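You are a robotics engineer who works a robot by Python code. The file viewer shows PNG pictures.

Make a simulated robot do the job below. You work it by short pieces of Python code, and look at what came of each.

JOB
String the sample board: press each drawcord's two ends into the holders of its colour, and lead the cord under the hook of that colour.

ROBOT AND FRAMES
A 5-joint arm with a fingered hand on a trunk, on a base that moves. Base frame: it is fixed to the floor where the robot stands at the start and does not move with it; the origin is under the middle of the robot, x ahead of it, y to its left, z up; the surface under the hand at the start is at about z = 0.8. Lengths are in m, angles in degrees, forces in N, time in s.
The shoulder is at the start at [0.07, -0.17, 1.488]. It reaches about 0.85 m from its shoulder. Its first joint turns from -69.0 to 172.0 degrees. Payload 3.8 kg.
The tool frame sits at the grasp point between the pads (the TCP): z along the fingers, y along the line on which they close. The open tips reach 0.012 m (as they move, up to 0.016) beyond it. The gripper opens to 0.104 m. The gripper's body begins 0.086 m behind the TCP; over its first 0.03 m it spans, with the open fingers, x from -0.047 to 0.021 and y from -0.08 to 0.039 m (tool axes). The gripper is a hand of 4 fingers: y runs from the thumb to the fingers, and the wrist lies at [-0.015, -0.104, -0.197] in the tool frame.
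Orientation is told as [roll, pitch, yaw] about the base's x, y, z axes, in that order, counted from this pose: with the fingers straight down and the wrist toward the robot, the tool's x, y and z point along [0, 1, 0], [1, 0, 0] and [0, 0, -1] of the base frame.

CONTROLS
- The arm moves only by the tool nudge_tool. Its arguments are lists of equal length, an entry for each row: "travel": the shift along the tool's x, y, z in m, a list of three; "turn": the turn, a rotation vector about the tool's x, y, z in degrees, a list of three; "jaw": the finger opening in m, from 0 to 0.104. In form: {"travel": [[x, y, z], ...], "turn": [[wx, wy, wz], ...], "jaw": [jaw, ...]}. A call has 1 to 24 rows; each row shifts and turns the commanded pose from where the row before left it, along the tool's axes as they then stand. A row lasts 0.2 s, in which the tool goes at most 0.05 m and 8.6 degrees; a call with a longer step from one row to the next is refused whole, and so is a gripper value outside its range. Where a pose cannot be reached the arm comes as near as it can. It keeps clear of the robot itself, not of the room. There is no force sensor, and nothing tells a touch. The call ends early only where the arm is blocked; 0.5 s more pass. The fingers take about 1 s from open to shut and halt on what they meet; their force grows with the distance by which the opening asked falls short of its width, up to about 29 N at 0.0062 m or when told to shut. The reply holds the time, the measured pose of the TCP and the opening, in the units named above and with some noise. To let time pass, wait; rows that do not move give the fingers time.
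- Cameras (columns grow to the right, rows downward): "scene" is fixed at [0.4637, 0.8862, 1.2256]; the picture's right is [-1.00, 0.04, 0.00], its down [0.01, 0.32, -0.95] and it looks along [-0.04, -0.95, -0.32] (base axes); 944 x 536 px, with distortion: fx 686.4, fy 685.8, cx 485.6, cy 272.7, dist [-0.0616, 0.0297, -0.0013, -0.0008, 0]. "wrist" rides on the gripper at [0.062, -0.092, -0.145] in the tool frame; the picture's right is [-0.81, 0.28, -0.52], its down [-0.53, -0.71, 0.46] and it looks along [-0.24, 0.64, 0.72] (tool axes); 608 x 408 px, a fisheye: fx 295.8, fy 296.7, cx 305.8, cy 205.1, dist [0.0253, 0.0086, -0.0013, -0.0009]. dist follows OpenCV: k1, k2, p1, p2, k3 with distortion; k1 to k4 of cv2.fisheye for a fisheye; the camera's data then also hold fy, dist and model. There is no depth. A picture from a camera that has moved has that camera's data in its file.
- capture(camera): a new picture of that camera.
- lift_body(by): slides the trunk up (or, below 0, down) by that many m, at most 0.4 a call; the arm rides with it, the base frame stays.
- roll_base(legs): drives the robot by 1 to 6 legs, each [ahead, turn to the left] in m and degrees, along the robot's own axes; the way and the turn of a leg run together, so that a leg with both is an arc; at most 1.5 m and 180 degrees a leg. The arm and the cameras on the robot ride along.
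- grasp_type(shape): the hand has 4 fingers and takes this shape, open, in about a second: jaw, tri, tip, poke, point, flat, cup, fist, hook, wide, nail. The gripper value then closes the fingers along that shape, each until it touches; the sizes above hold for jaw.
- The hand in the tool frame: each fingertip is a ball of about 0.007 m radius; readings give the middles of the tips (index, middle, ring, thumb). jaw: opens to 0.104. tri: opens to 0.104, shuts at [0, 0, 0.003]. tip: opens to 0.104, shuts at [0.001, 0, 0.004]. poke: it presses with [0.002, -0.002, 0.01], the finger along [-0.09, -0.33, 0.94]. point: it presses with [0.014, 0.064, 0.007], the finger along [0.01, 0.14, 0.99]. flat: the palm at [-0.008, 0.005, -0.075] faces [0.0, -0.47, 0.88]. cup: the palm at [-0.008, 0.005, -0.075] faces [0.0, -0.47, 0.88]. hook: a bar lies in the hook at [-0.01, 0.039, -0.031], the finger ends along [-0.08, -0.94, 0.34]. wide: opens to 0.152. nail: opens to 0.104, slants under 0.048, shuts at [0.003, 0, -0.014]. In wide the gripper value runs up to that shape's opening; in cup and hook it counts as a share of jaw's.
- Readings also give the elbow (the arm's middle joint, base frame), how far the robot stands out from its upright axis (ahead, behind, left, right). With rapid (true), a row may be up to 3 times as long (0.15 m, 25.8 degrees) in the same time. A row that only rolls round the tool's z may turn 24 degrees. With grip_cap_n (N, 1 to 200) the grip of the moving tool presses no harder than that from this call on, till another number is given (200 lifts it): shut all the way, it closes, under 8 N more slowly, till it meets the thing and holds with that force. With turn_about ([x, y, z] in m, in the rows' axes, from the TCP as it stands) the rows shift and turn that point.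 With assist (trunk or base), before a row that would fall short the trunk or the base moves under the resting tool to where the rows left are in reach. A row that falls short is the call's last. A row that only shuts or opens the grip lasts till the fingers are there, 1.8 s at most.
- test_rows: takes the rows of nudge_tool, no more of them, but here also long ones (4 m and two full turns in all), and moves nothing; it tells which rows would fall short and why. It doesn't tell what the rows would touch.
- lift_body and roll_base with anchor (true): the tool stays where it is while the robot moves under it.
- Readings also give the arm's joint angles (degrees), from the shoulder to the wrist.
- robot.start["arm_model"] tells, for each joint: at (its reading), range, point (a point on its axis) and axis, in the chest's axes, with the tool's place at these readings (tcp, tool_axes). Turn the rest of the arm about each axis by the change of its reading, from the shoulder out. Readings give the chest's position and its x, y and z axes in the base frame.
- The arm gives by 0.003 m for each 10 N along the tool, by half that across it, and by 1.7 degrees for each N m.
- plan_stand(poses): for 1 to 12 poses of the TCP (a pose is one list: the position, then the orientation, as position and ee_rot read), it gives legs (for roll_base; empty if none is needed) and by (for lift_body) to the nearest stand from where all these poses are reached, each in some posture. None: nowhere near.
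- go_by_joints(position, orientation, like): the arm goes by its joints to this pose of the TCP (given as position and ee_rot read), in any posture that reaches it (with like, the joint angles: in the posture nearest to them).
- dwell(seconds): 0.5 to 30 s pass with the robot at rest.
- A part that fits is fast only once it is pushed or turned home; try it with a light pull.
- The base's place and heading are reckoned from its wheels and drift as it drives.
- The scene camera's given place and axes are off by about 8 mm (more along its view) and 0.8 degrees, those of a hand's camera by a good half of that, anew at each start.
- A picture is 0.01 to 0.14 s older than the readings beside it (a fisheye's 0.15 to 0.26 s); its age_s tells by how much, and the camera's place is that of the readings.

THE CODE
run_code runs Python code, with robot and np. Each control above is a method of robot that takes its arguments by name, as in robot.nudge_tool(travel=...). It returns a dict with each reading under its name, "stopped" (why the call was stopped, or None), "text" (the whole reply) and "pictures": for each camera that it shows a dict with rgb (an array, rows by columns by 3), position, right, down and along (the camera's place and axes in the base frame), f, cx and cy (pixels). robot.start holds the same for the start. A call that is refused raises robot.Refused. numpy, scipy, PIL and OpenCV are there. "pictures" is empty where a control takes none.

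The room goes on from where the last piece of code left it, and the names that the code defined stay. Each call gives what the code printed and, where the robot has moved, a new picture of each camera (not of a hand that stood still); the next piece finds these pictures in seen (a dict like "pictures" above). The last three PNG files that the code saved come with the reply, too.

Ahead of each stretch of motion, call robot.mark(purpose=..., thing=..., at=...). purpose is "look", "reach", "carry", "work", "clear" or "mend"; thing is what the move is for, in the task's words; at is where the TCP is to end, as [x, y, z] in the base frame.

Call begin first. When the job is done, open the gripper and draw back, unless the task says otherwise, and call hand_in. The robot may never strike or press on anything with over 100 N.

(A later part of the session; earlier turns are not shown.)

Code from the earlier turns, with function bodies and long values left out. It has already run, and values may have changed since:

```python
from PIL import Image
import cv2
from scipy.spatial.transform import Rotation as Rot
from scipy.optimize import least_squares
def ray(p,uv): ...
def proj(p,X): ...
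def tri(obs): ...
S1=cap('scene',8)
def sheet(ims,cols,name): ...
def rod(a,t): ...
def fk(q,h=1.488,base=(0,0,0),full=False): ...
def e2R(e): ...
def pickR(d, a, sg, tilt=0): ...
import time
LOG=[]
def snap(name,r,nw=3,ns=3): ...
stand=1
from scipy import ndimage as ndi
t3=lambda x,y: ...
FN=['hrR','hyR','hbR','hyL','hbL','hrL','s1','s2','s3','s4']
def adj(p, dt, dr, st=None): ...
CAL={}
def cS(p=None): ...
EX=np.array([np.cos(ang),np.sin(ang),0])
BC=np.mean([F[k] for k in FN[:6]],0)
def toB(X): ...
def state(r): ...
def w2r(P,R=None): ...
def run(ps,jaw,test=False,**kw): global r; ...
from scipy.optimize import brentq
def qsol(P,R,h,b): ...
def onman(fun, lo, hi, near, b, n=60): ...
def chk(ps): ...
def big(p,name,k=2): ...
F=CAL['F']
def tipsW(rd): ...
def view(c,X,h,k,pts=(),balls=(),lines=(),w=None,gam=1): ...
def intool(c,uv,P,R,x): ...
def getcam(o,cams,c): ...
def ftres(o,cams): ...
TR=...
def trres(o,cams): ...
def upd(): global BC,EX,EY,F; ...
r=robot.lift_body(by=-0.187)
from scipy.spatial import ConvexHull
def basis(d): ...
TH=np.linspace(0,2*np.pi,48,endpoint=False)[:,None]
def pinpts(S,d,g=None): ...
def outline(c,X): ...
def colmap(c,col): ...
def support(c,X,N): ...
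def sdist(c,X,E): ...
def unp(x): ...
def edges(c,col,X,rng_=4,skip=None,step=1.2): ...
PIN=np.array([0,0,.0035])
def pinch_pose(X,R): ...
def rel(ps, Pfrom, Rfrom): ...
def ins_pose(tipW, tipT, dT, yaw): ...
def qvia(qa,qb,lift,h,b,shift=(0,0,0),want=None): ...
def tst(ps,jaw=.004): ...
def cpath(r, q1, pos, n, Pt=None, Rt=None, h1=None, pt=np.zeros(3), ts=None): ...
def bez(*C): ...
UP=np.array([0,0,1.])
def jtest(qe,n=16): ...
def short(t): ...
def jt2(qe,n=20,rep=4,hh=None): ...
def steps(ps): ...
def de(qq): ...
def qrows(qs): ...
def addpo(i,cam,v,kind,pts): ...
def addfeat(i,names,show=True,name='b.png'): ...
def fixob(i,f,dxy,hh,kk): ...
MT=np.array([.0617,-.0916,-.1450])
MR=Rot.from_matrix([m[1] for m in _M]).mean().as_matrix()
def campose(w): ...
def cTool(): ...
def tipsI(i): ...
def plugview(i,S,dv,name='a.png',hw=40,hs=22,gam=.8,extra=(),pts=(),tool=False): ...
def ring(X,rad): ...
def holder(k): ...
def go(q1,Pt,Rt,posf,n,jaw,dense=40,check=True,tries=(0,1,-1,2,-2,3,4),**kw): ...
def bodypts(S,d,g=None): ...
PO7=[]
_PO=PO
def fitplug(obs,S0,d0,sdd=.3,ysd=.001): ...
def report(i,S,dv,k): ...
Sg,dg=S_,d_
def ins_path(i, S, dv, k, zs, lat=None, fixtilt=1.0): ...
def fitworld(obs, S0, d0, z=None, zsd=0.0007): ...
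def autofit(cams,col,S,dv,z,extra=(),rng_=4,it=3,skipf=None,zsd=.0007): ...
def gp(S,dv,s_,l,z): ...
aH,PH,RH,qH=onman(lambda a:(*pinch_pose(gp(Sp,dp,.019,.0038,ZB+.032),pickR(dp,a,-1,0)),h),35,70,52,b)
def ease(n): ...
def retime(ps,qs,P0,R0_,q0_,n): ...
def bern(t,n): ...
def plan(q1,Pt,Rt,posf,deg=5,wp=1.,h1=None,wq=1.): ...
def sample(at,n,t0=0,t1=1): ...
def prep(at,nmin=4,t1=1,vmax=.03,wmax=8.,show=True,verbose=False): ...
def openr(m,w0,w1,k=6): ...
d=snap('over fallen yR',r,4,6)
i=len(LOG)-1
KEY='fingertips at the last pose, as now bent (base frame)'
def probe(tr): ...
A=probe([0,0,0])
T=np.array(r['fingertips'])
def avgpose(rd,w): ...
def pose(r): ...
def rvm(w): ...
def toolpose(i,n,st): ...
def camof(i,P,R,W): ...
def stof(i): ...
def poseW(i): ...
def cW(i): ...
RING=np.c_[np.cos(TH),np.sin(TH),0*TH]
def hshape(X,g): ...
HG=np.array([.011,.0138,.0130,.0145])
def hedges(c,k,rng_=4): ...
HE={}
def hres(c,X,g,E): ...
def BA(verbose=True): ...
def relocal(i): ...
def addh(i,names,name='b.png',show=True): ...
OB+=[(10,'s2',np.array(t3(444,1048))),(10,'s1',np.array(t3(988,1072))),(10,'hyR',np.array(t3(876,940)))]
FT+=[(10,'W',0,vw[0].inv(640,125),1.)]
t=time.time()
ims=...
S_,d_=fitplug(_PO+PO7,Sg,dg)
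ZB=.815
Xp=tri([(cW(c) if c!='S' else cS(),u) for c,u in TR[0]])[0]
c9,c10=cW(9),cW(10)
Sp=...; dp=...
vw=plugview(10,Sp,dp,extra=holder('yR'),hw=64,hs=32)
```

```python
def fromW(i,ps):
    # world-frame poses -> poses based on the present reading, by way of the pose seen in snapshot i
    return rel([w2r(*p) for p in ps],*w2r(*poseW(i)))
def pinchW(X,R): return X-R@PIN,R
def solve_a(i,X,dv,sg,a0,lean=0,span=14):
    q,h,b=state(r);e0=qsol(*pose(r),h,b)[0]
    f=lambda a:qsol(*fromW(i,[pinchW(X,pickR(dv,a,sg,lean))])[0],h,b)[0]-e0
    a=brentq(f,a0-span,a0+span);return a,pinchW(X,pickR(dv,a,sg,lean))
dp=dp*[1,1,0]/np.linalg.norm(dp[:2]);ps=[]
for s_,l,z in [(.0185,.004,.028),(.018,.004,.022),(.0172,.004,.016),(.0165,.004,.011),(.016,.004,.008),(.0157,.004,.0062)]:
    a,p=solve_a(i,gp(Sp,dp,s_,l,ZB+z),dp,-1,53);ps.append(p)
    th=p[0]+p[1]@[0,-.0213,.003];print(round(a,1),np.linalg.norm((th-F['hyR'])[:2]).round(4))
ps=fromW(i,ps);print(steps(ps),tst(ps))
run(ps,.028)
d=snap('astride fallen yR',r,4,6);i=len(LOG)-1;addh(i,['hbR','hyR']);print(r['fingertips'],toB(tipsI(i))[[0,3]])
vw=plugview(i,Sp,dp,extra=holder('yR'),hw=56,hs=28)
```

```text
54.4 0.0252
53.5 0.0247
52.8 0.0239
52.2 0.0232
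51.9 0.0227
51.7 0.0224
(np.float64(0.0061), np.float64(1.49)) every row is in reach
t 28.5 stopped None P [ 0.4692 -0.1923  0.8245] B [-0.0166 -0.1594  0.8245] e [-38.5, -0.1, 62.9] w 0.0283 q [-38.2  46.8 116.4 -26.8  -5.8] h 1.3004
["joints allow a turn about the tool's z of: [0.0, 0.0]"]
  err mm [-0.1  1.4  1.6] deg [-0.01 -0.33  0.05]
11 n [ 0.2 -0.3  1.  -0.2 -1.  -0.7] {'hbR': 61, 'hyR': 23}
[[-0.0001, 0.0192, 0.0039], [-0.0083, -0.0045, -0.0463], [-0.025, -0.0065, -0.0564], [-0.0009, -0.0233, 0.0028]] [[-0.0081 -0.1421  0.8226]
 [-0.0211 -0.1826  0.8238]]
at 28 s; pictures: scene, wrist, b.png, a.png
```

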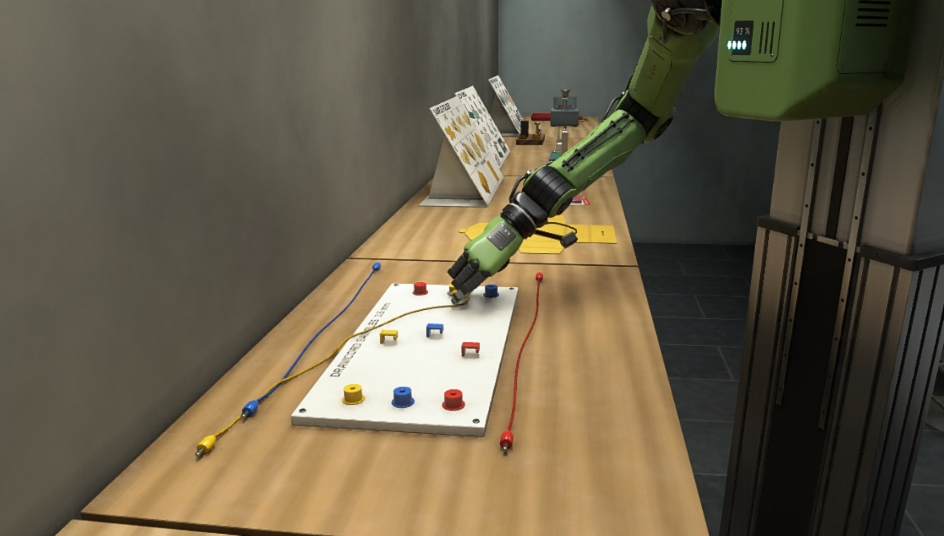

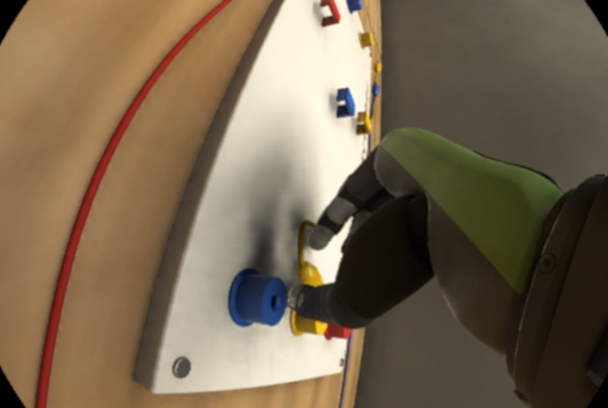

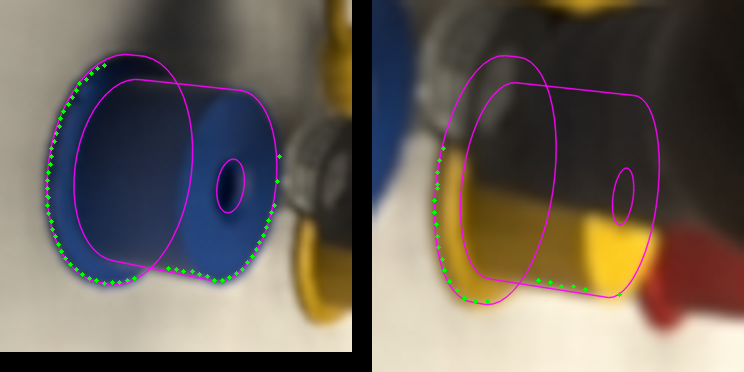

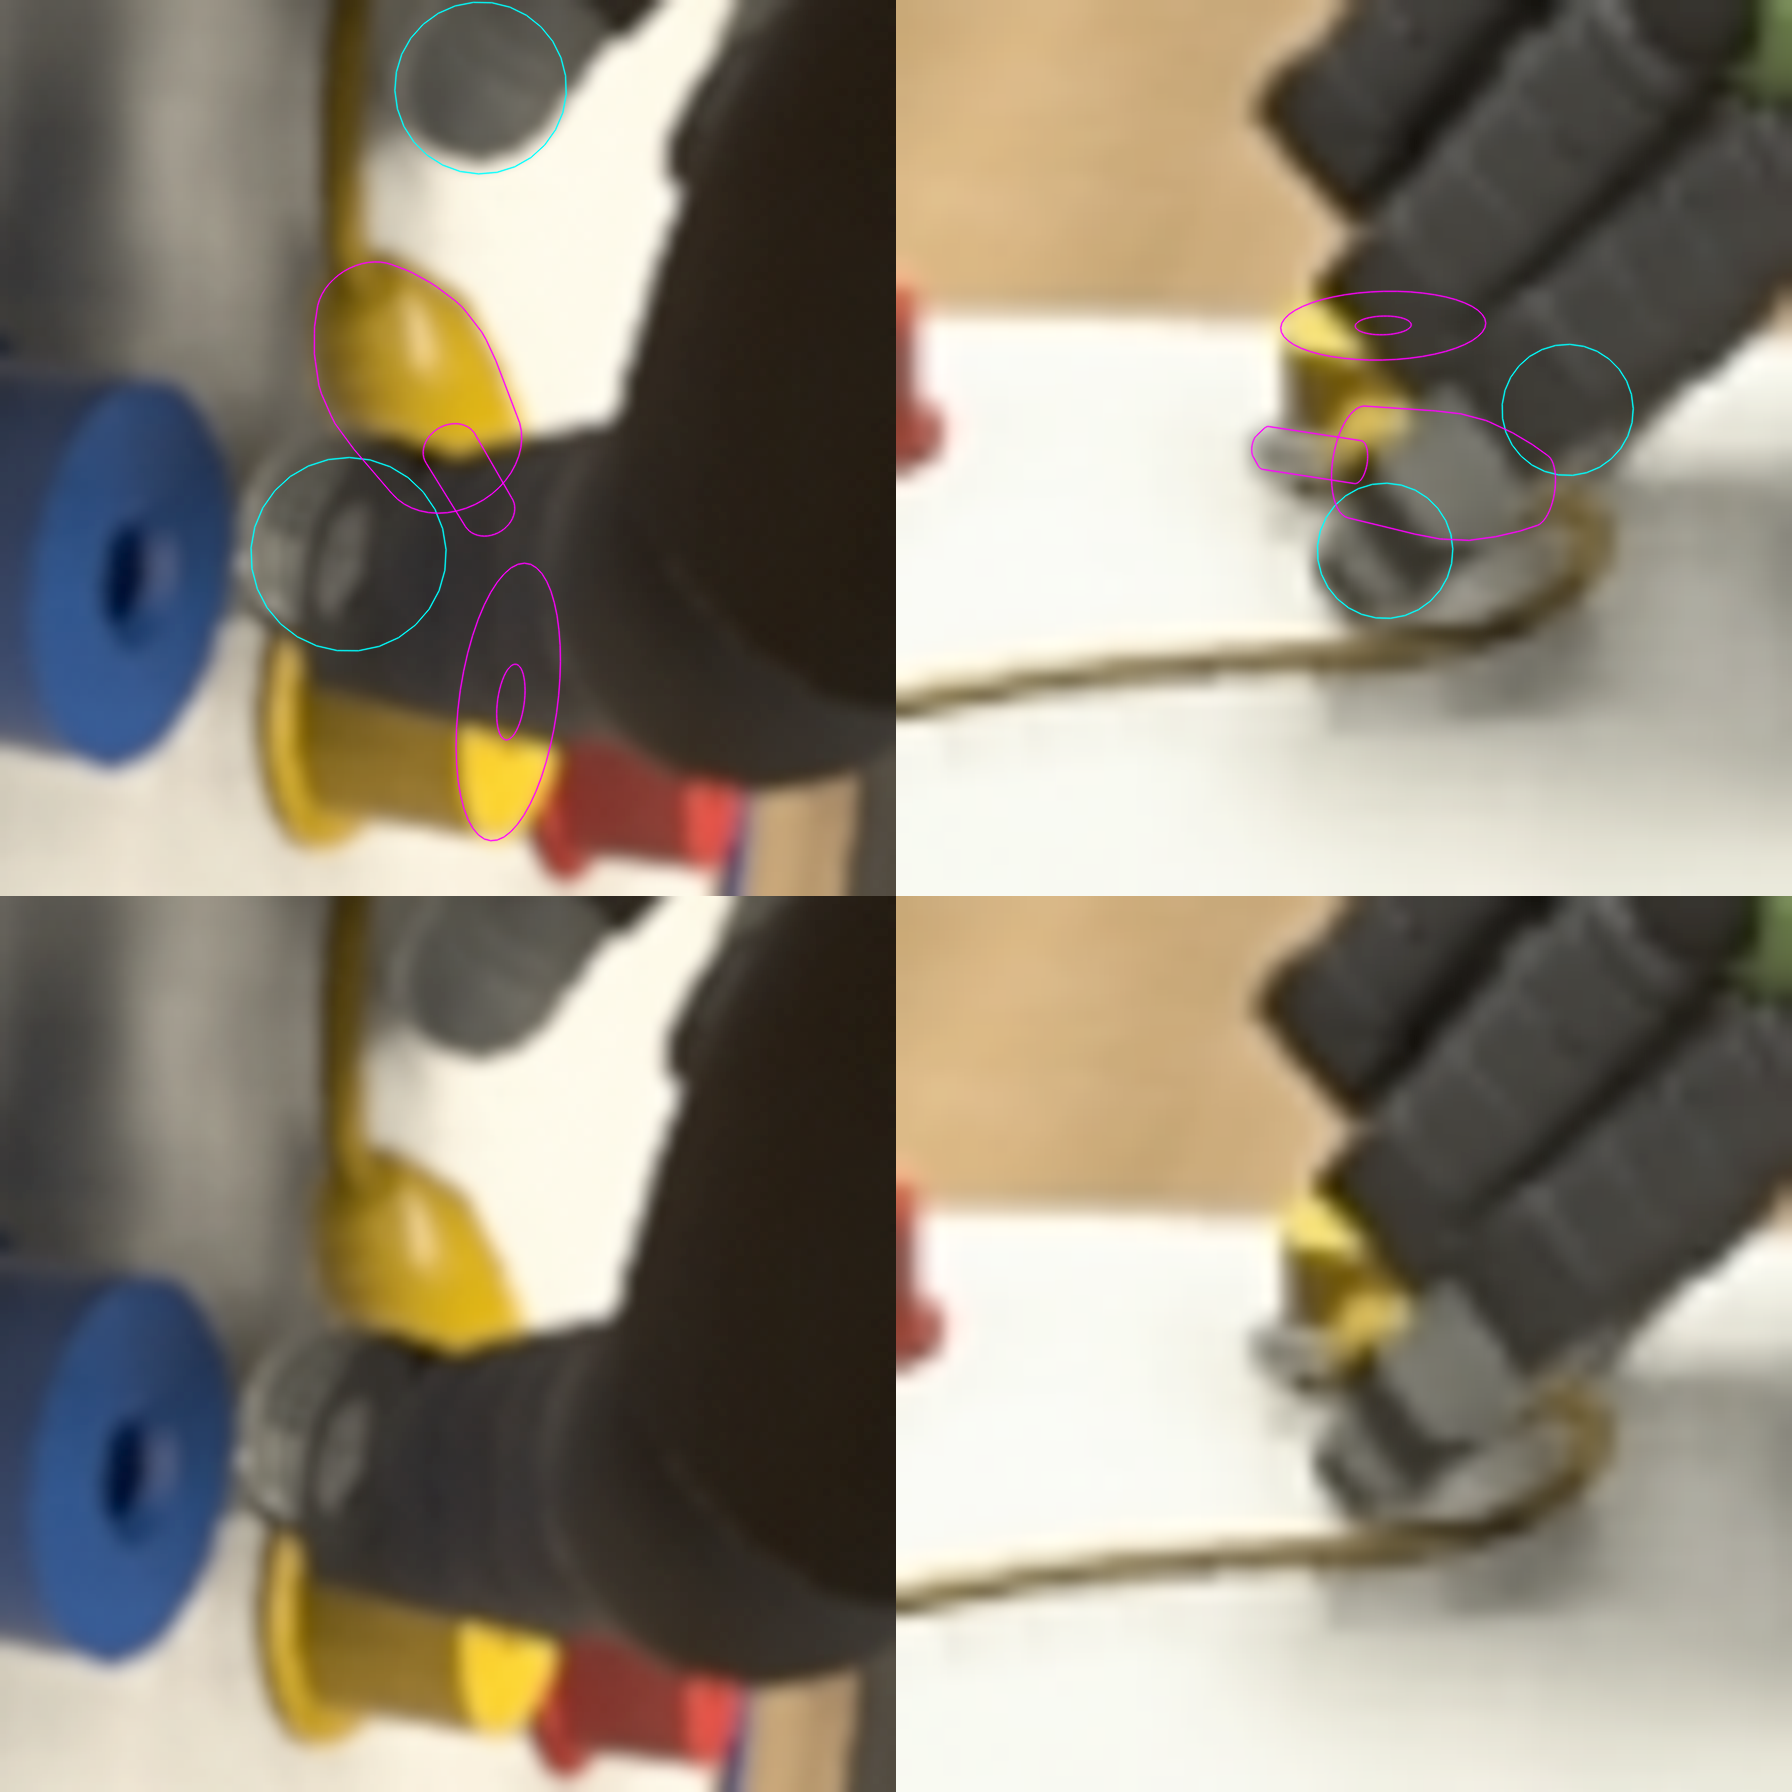

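```python
def shift(dW):
    # pure shifts (world frame) from the present pose, orientation kept on the arm's manifold by the slant
    P0,R0r=pose(r);return [(P0+w2r(x)-w2r([0,0,0]),R0r) for x in dW]
npl=np.cross(UP,dp)
seq=[(.0015,.0005,.0012,.025),(.003,.001,.0014,.022),(.0035,.002,.0014,.019),(.004,.003,.0014,.017),(.0055,.0022,.0014,.017),(.0065,.002,.0014,.017)]
ps=shift([dp*a+npl*l+UP*z for a,l,z,j in seq])
run(ps,[j for *_,j in seq])
d=snap('narrowed fallen yR',r,4,6);i=len(LOG)-1;addh(i,['hbR','hyR'],show=False);print(r['fingertips'],toB(tipsI(i))[[0,3]])
vw=plugview(i,Sp+npl*.005,dp,extra=holder('yR'),hw=45,hs=25)
```

```text
t 30.3 stopped None P [ 0.4746 -0.1951  0.8251] B [-0.0108 -0.1612  0.8251] e [-38.7, -0.1, 62.7] w 0.0168 q [-38.   47.7 115.8 -26.6  -4.9] h 1.3003
["joints allow a turn about the tool's z of: [0.0, 0.0]"]
  err mm [-1.3 -1.6 -0.8] deg [-0.14 -0.06 -0.26]
12 n [ 0.1 -0.5  0.8 -0.  -1.1 -1. ] {'hbR': 64, 'hyR': 27}
[[0.0013, 0.0111, 0.0038], [-0.0081, -0.0034, -0.0566], [-0.0251, -0.0053, -0.0631], [0.0006, -0.0116, 0.0024]] [[-0.006  -0.1515  0.8222]
 [-0.0133 -0.173   0.8237]]
at 30 s; pictures: scene, wrist, a.png
```

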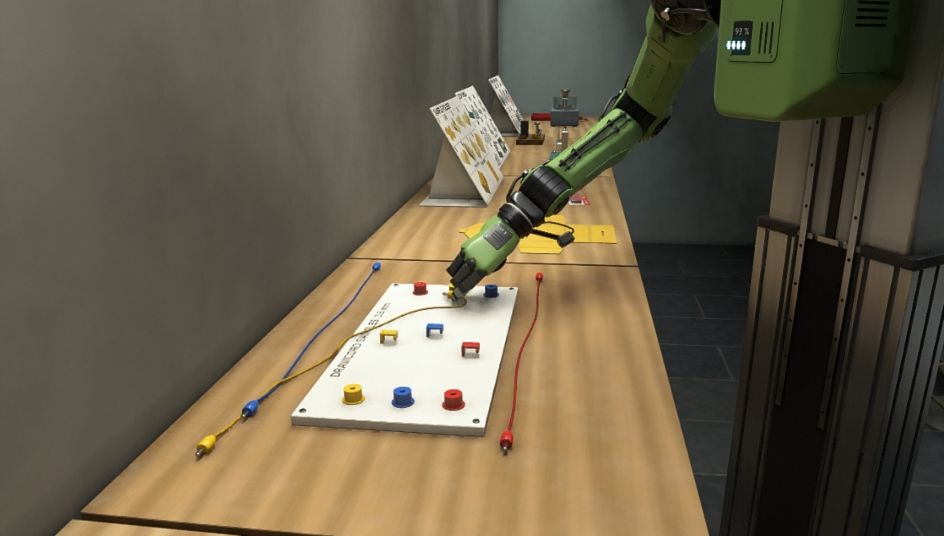

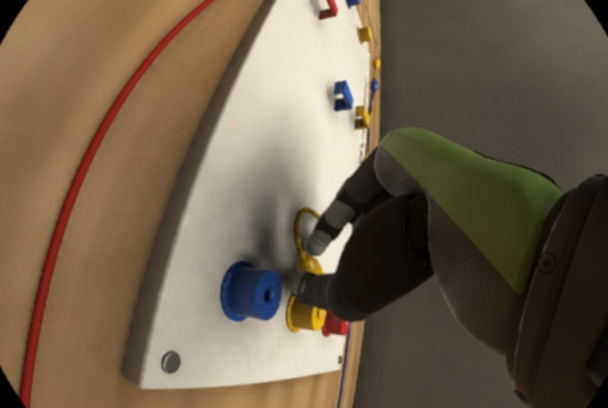

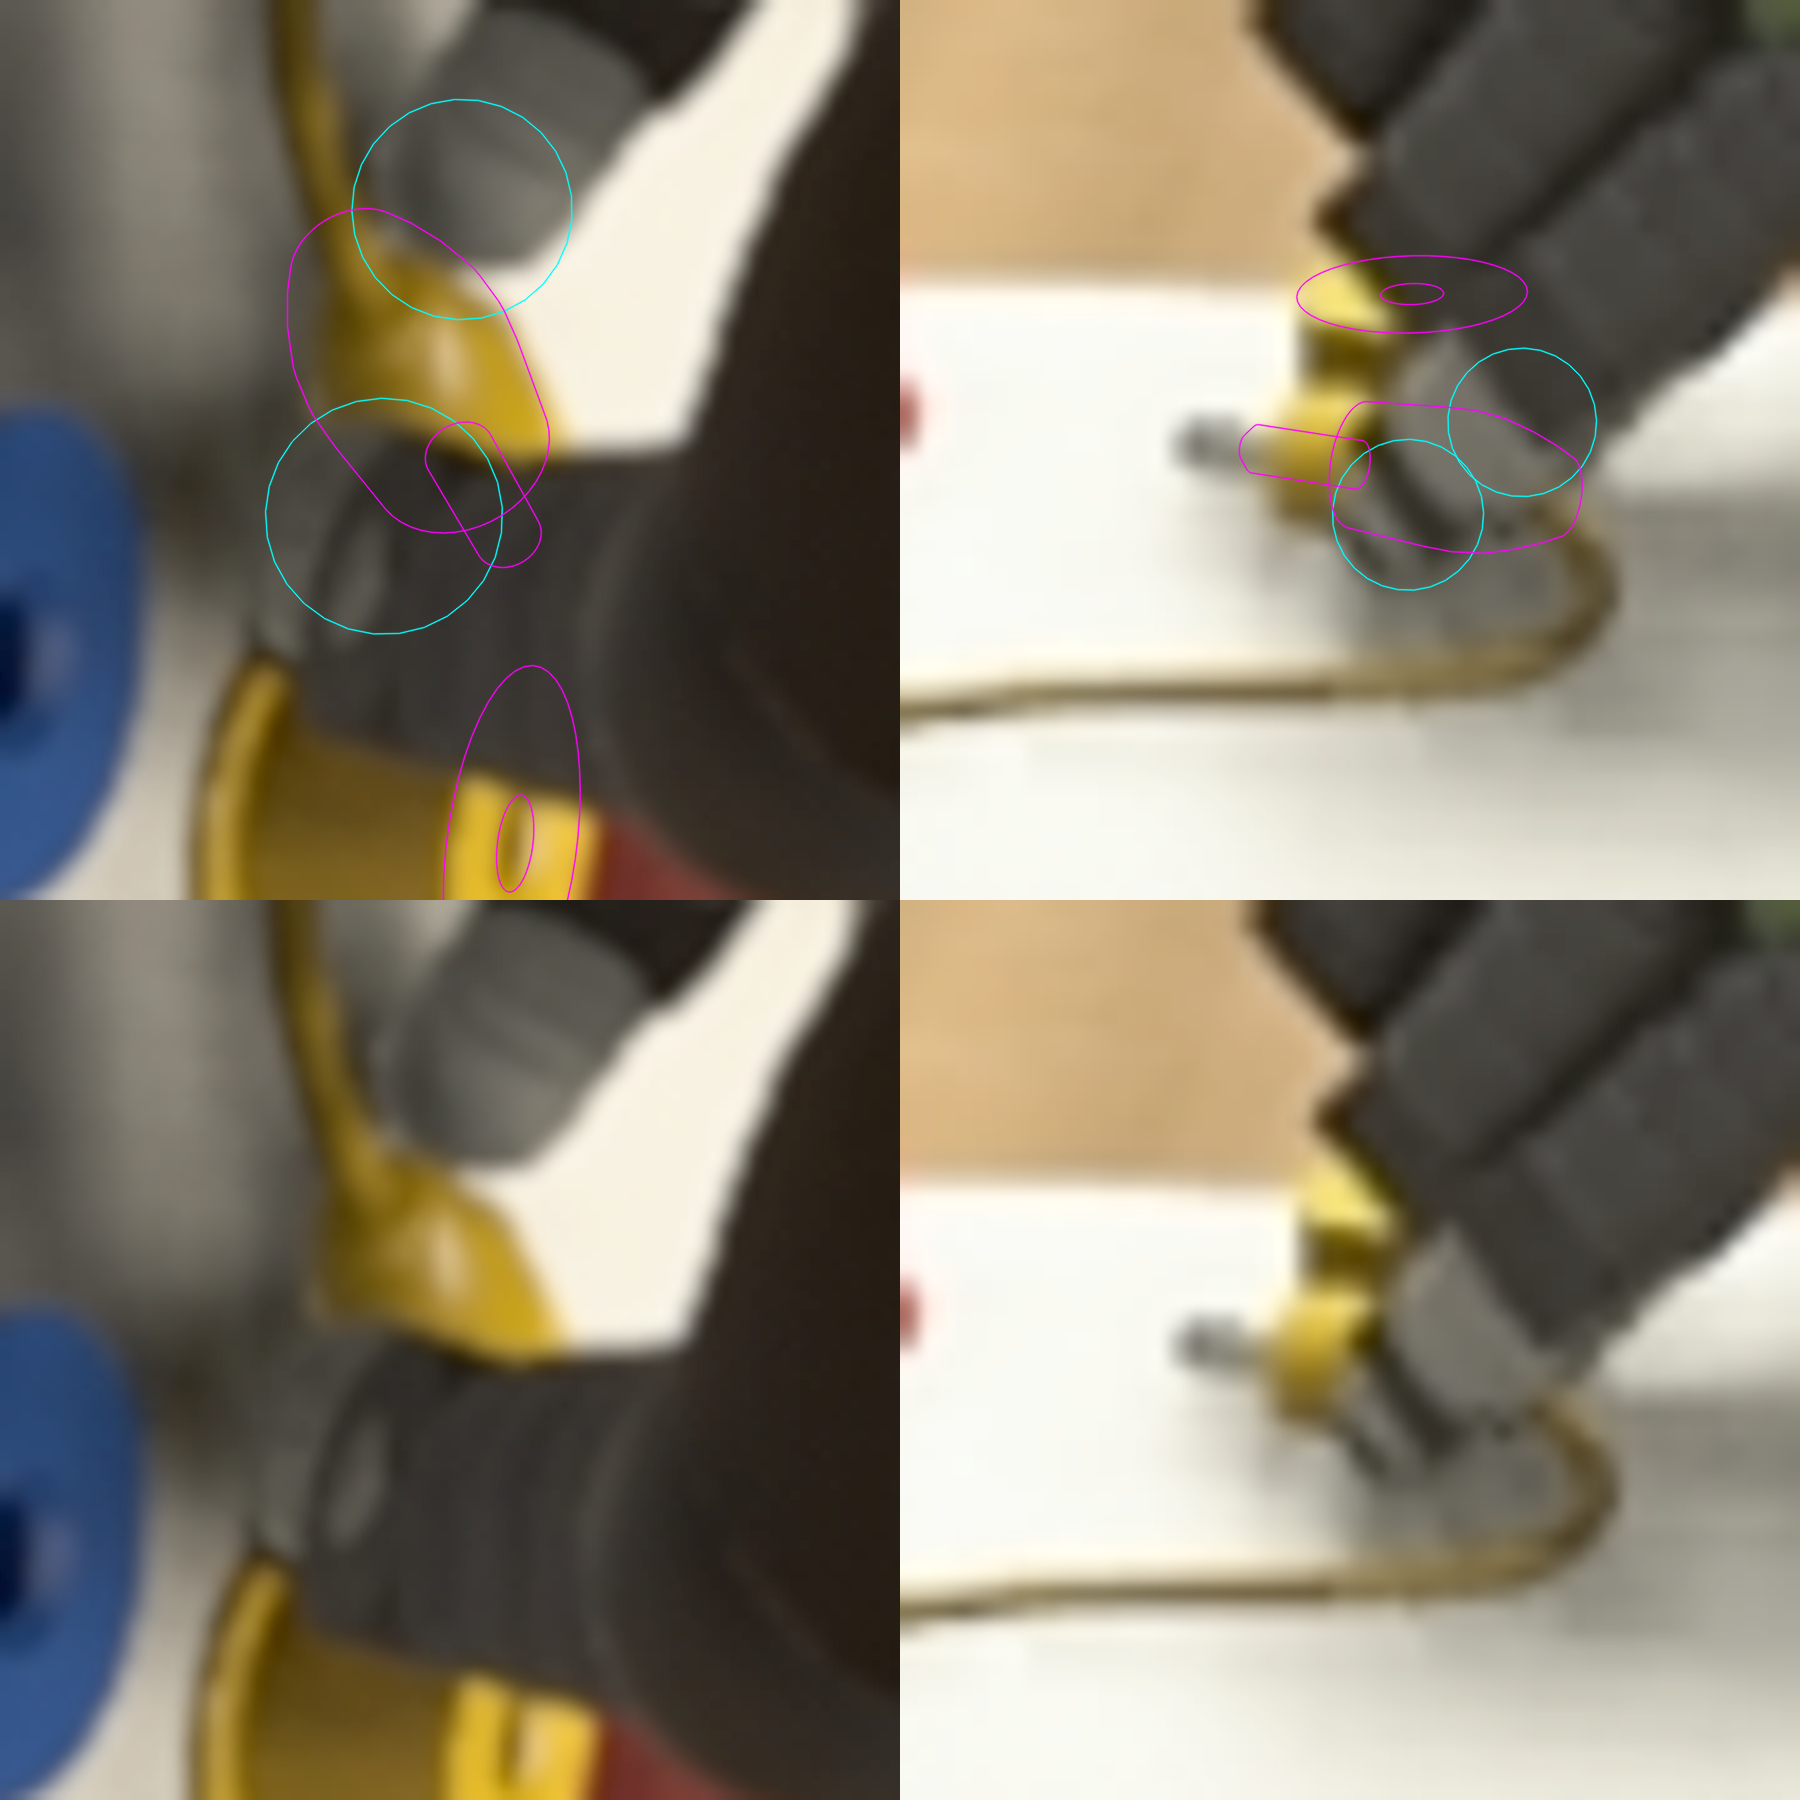

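```python
seq=[(0,0,0,.011),(-.001,.003,.0005,.011),(-.002,.008,.001,.011),(-.003,.012,.001,.011),(-.003,.013,.0005,.011),(-.003,.013,.0005,.024),(-.003,.013,.0005,.024),(0,.013,.0005,.024),(.003,.013,.0005,.024)]
ps=shift([dp*a+npl*l+UP*z for a,l,z,j in seq])
run(ps,[j for *_,j in seq])
d=snap('shifted fallen yR',r,4,6);i=len(LOG)-1;addh(i,['hbR','hyR'],show=False);print(r['fingertips'],toB(tipsI(i))[[0,3]])
P,R=poseW(i);S_=(P+R@PIN+dp*.010)*[1,1,0]+[0,0,ZB+.0067]
vw=plugview(i,S_,dp,extra=holder('yR'),hw=45,hs=25)
```

```text
t 31.2 stopped None P [ 0.4743 -0.1944  0.8254] B [-0.0113 -0.1606  0.8254] e [-38.7, -0.1, 62.7] w 0.012 q [-38.   47.6 115.9 -26.6  -4.9] h 1.3003
["out of reach, approached as far as the arm can: row 2 (row 2: the arm can't take that pose from this posture; short by 0.005 m and 0.0 degrees)", "joints allow a turn about the tool's z of: [0.0, 0.0]"]
  err mm [-9.  -9.5 -0.3] deg [ 0.05 -0.01 -0.  ]
13 n [ 0.4 -0.9  0.8 -0.1 -1.  -1. ] {'hbR': 67, 'hyR': 32}
[[0.0006, 0.0096, 0.0031], [-0.0083, -0.0027, -0.0588], [-0.0241, -0.0034, -0.0648], [0.0001, -0.0116, 0.0024]] [[-0.0064 -0.1528  0.8234]
 [-0.013  -0.1729  0.8242]]
at 31 s; pictures: scene, wrist, a.png
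```

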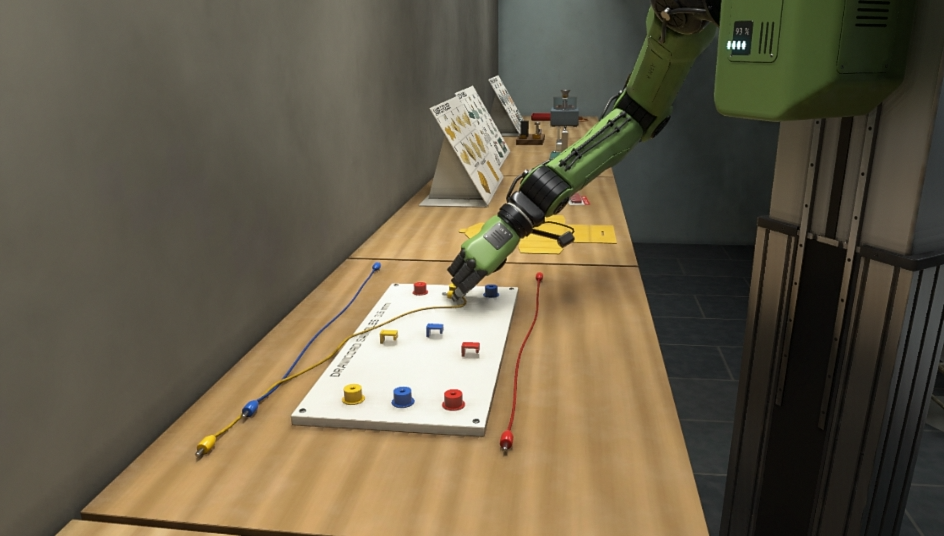

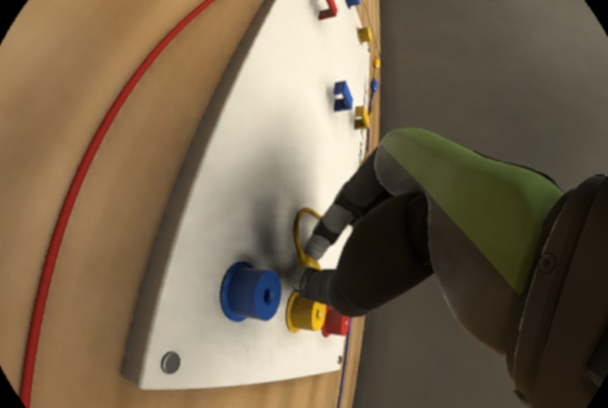

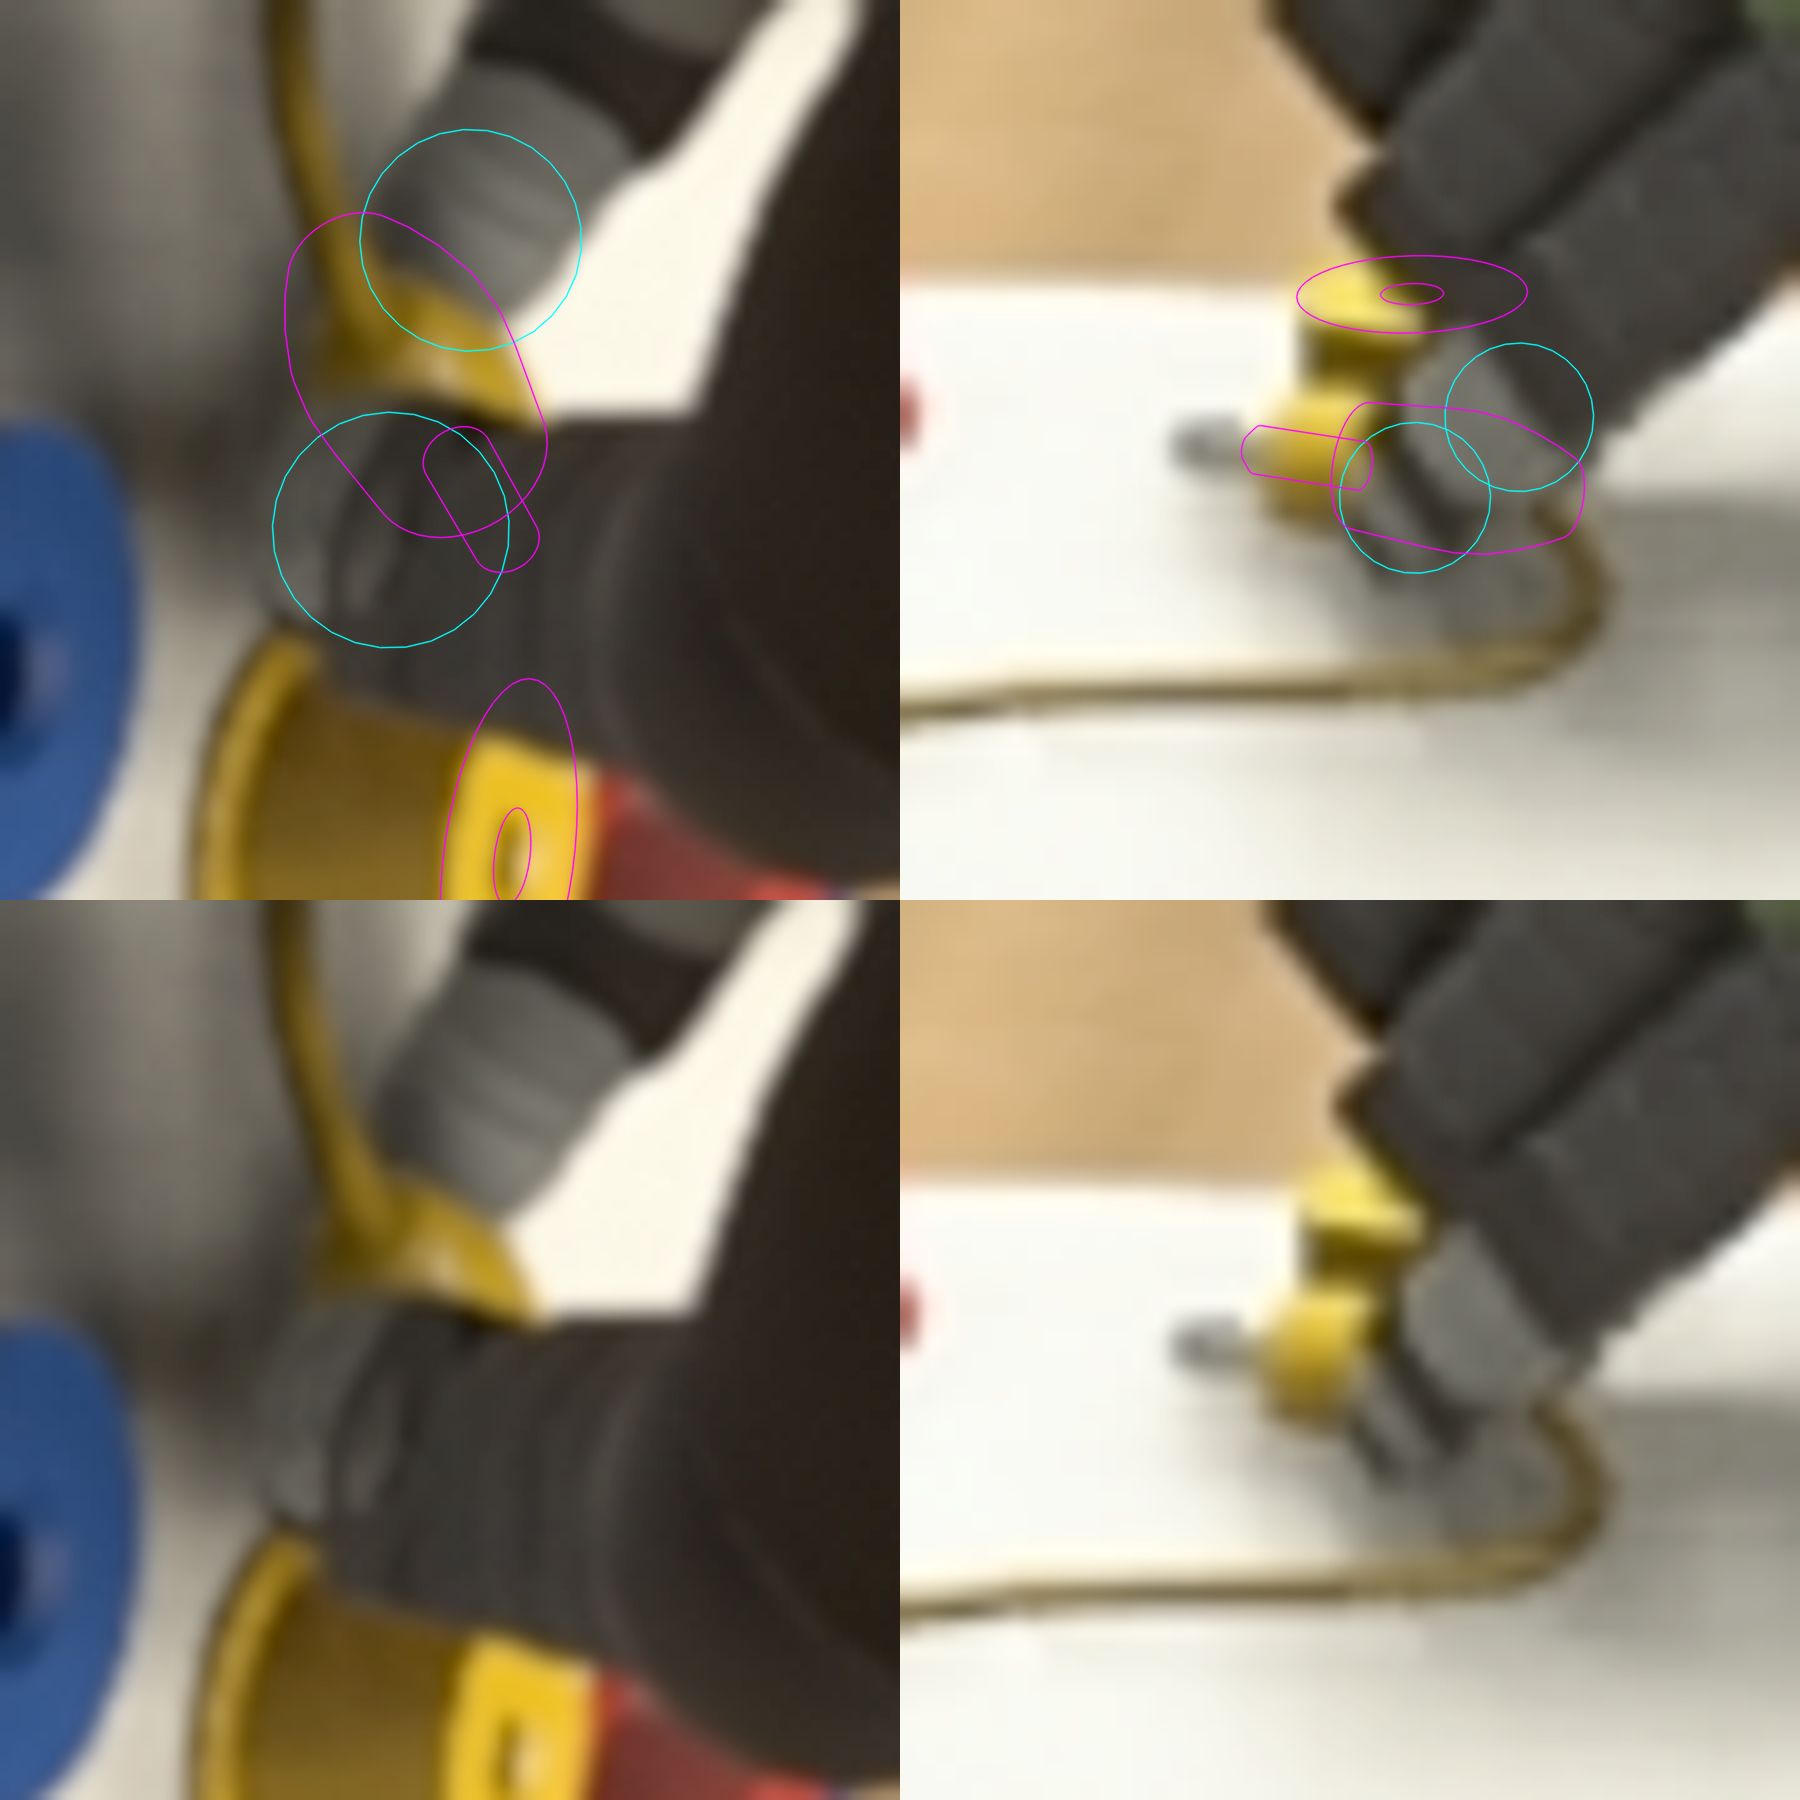

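```python
def onm(P,R,axis,pt=PIN,span=12):
    # turn pose (P,R; reading frame) about `axis` through the tool point pt until the five joints can take it
    q,h,b=state(r);e0=qsol(*pose(r),h,b)[0];X=P+R@pt
    def mk(t):Rn=rod(axis,np.radians(t))@R;return X-Rn@pt,Rn
    f=lambda t:qsol(*mk(t),h,b)[0]-e0
    T=np.linspace(-span,span,13);e=np.array([f(t) for t in T]);c=[j for j in range(12) if e[j]*e[j+1]<=0]
    if not c:raise RuntimeError('off manifold %s'%e.round(1))
    j=min(c,key=lambda j:abs(T[j]+T[j+1]));t=brentq(f,T[j],T[j+1]);onm.t=t;return mk(t)
def shift(dW,axis='v',pt=PIN):
    P0,R0r=pose(r);out=[];ts=[]
    for x in dW:
        out.append(onm(P0+w2r(x)-w2r([0,0,0]),R0r,UP if isinstance(axis,str) and axis=='v' else (R0r[:,1] if isinstance(axis,str) else axis),pt));ts.append(onm.t)
    print('turns',np.round(ts,1));return out
def runt(ps,jaw,**kw):
    t=tst(ps[:24]);st=steps(ps)
    if not t.startswith('every') or st[0]>.05 or st[1]>8.5:raise RuntimeError(str(st)+t)
    return run(ps,jaw,**kw)
seq=[(-.001,.003,.0005,.011),(-.002,.008,.001,.011),(-.003,.012,.001,.011),(-.003,.013,.0005,.011),(-.003,.013,.0005,.024),(-.003,.013,.0005,.024),(0,.013,.0005,.024),(.0035,.013,.0005,.024)]
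ps=shift([dp*a+npl*l+UP*z for a,l,z,j in seq])
runt(ps,[j for *_,j in seq])
d=snap('shifted fallen yR',r,4,6);i=len(LOG)-1;addh(i,['hbR','hyR'],show=False);print(r['fingertips'],toB(tipsI(i))[[0,3]])
P,R=poseW(i);dq=np.cross(R[:,1],UP);dq/=np.linalg.norm(dq);S_=(P+R@PIN+dq*.010)*[1,1,0]+[0,0,ZB+.0067]
vw=plugview(i,S_,dq,extra=holder('yR'),hw=45,hs=25)
```

```text
turns [-1.  -2.7 -3.8 -4.1 -4.1 -4.1 -4.6 -5.2]
t 34.0 stopped None P [ 0.4829 -0.1849  0.8258] B [-0.0044 -0.1499  0.8258] e [-38.7, 0.0, 57.6] w 0.0258 q [-33.6  42.2 116.6 -33.5  -7.4] h 1.3003
["joints allow a turn about the tool's z of: [0.0, 0.0]"]
  err mm [-0.5 -0.7 -0. ] deg [-0.11  0.    0.17]
14 n [ 0.2 -0.1  0.6 -0.1 -1.   0.6] {'hbR': 85, 'hyR': 37}
[[-0.0004, 0.0193, 0.004], [-0.0089, -0.0041, -0.048], [-0.0254, -0.0075, -0.0551], [-0.0002, -0.0199, 0.0024]] [[ 0.0059 -0.1332  0.8236]
 [-0.0104 -0.1689  0.8247]]
at 34 s; pictures: scene, wrist, a.png
```

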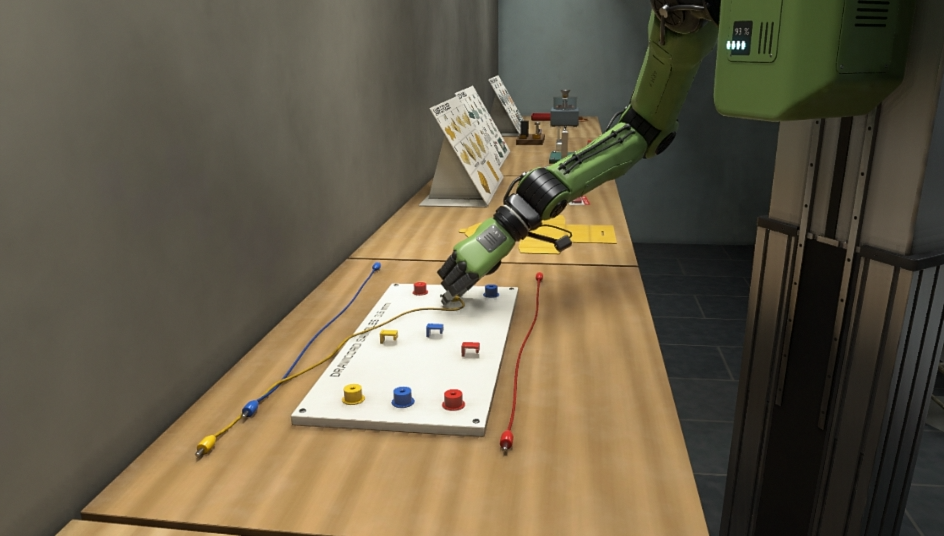

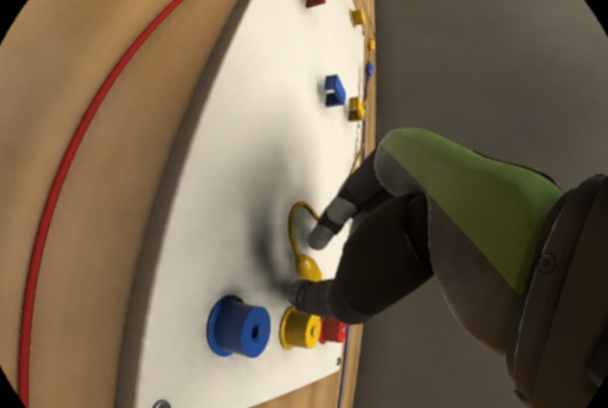

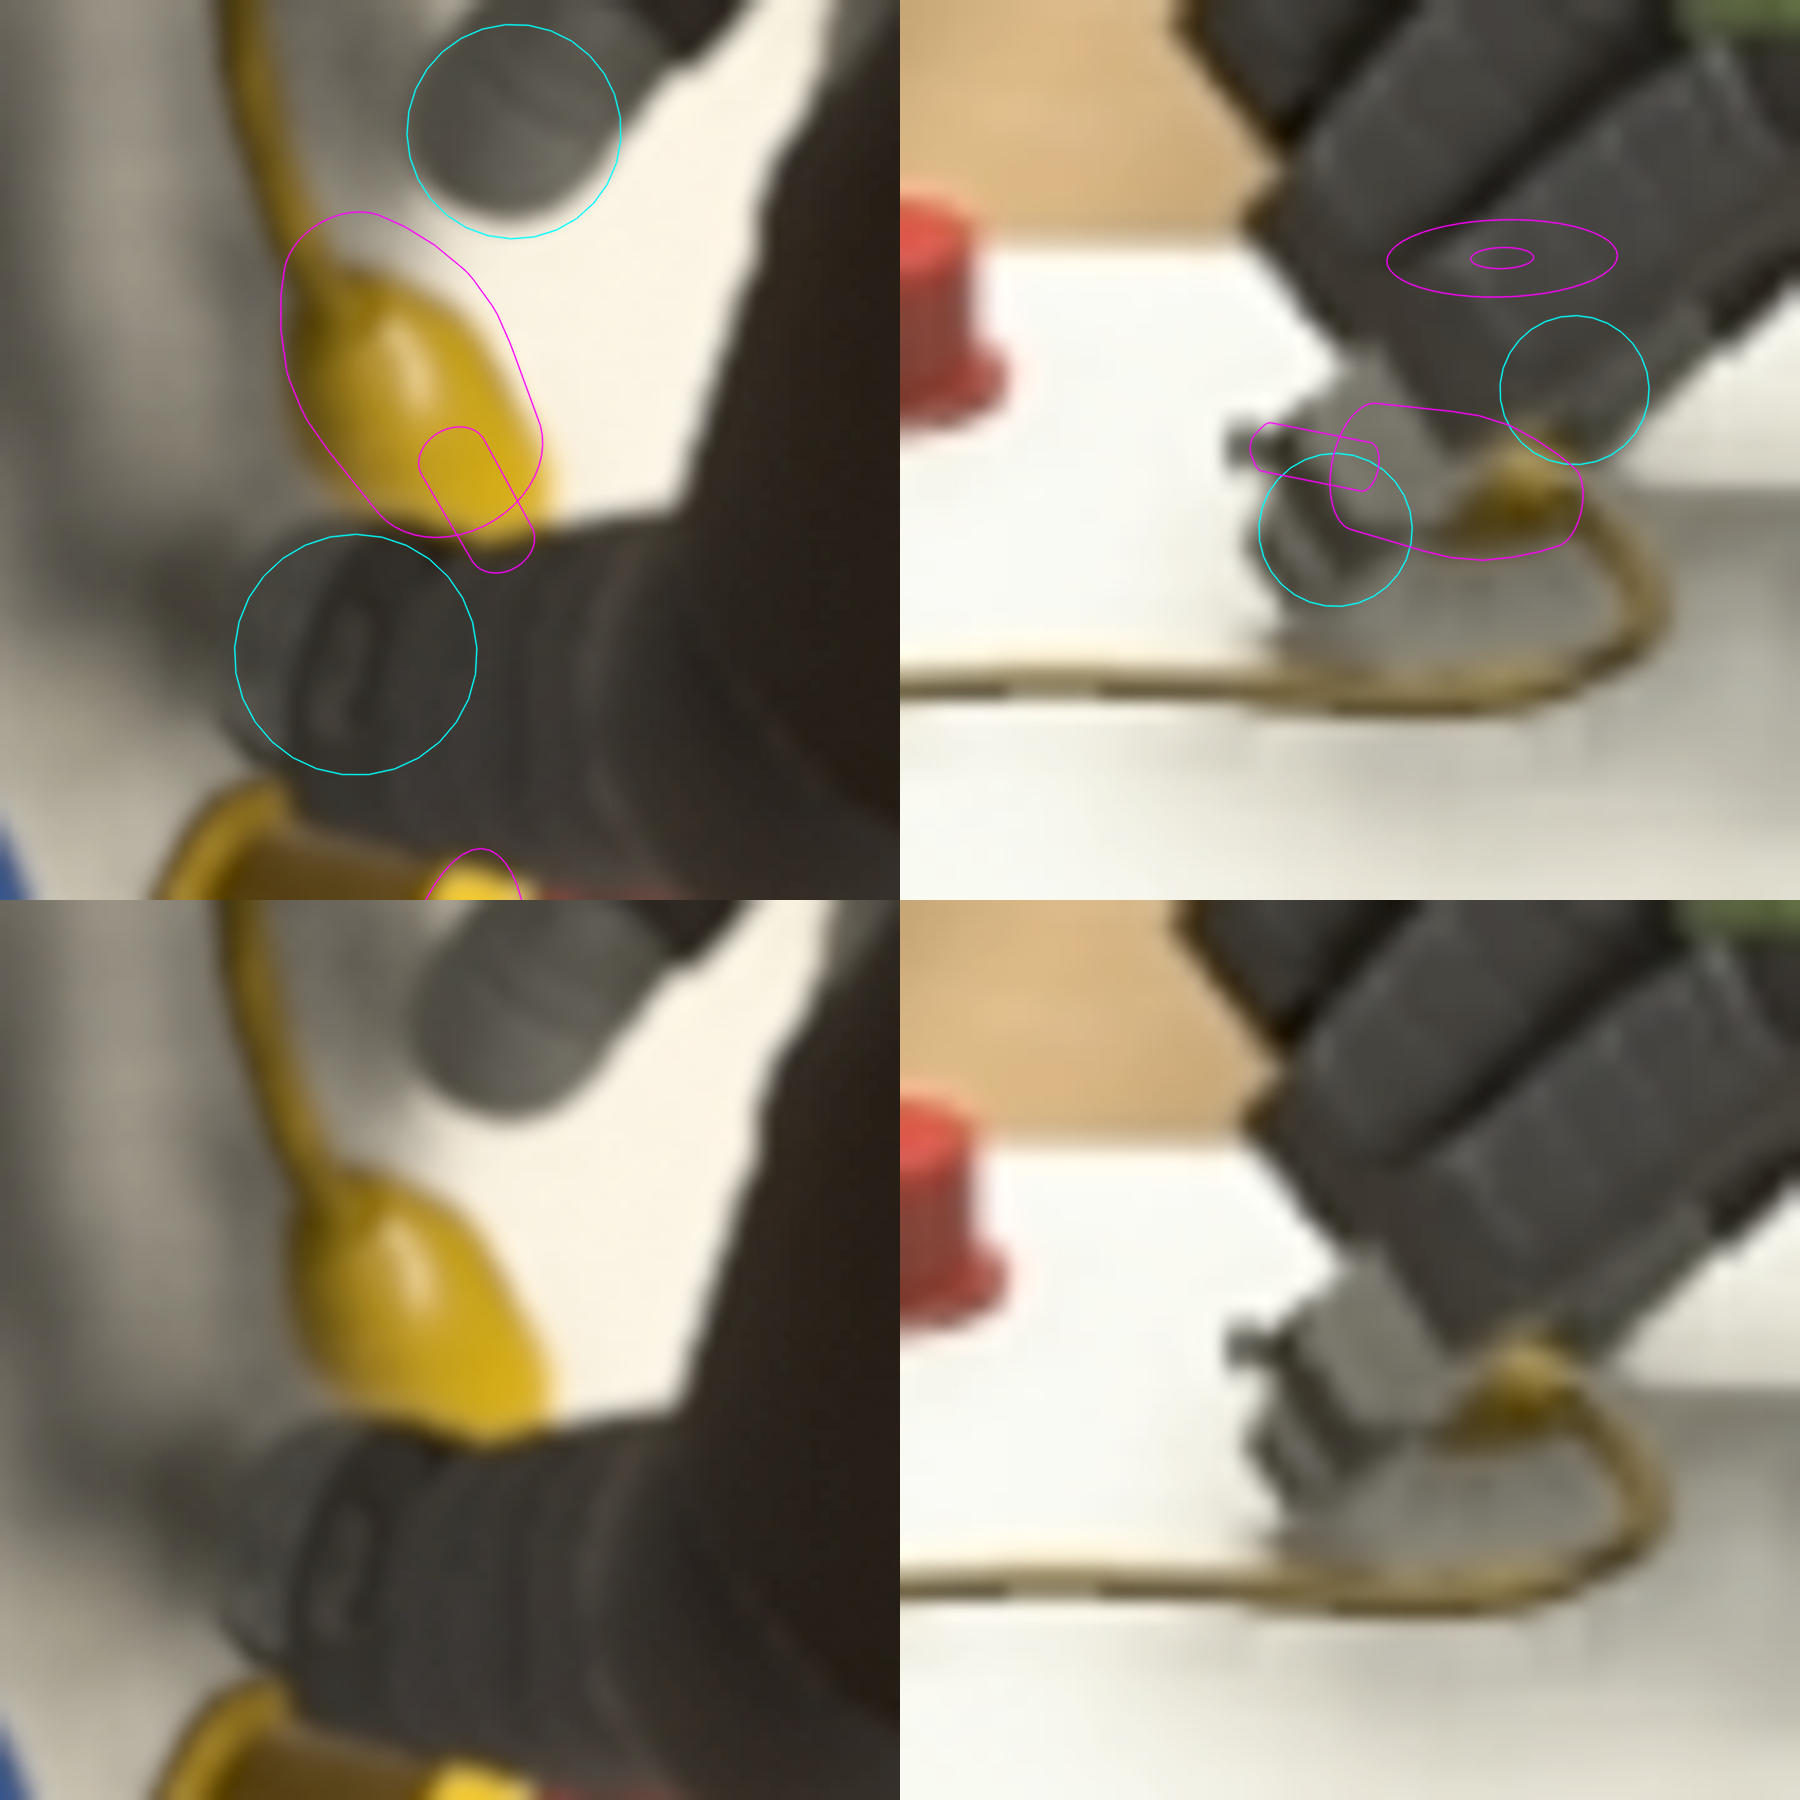

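```python
cw=cW(i);vb=vw[0].inv(0,505)[1]
S2,d2=autofit([cw],'y',S_+dq*.002-np.cross(UP,dq)*.002,dq,ZB+.0067,skipf=lambda c,p:p[1]>vb,extra=[(cS(),'tip',vw[1].inv(328,447))],zsd=.0006)
P,R=poseW(i);X=P+R@PIN;e=X-S2;print('pinch s,l,z',-e@d2,e@np.cross(UP,d2),X[2]-ZB,'heading of hand',np.degrees(np.arctan2(dq[1],dq[0])))
plugview(i,S2,d2,hw=45,hs=25);
```

```text
S [ 0.0105 -0.1574  0.8209] mid z 0.8212 heading -30.3 pitch -1.3 cost 5.1
S [ 0.0105 -0.1574  0.8209] mid z 0.8212 heading -30.2 pitch -1.5 cost 4.5
S [ 0.0105 -0.1574  0.8209] mid z 0.8212 heading -30.3 pitch -1.4 cost 5.0
pinch s,l,z 0.014255688086511432 0.001629424512581197 0.008723047889802604 heading of hand -32.121409626790715
at 34 s; pictures: a.png
```

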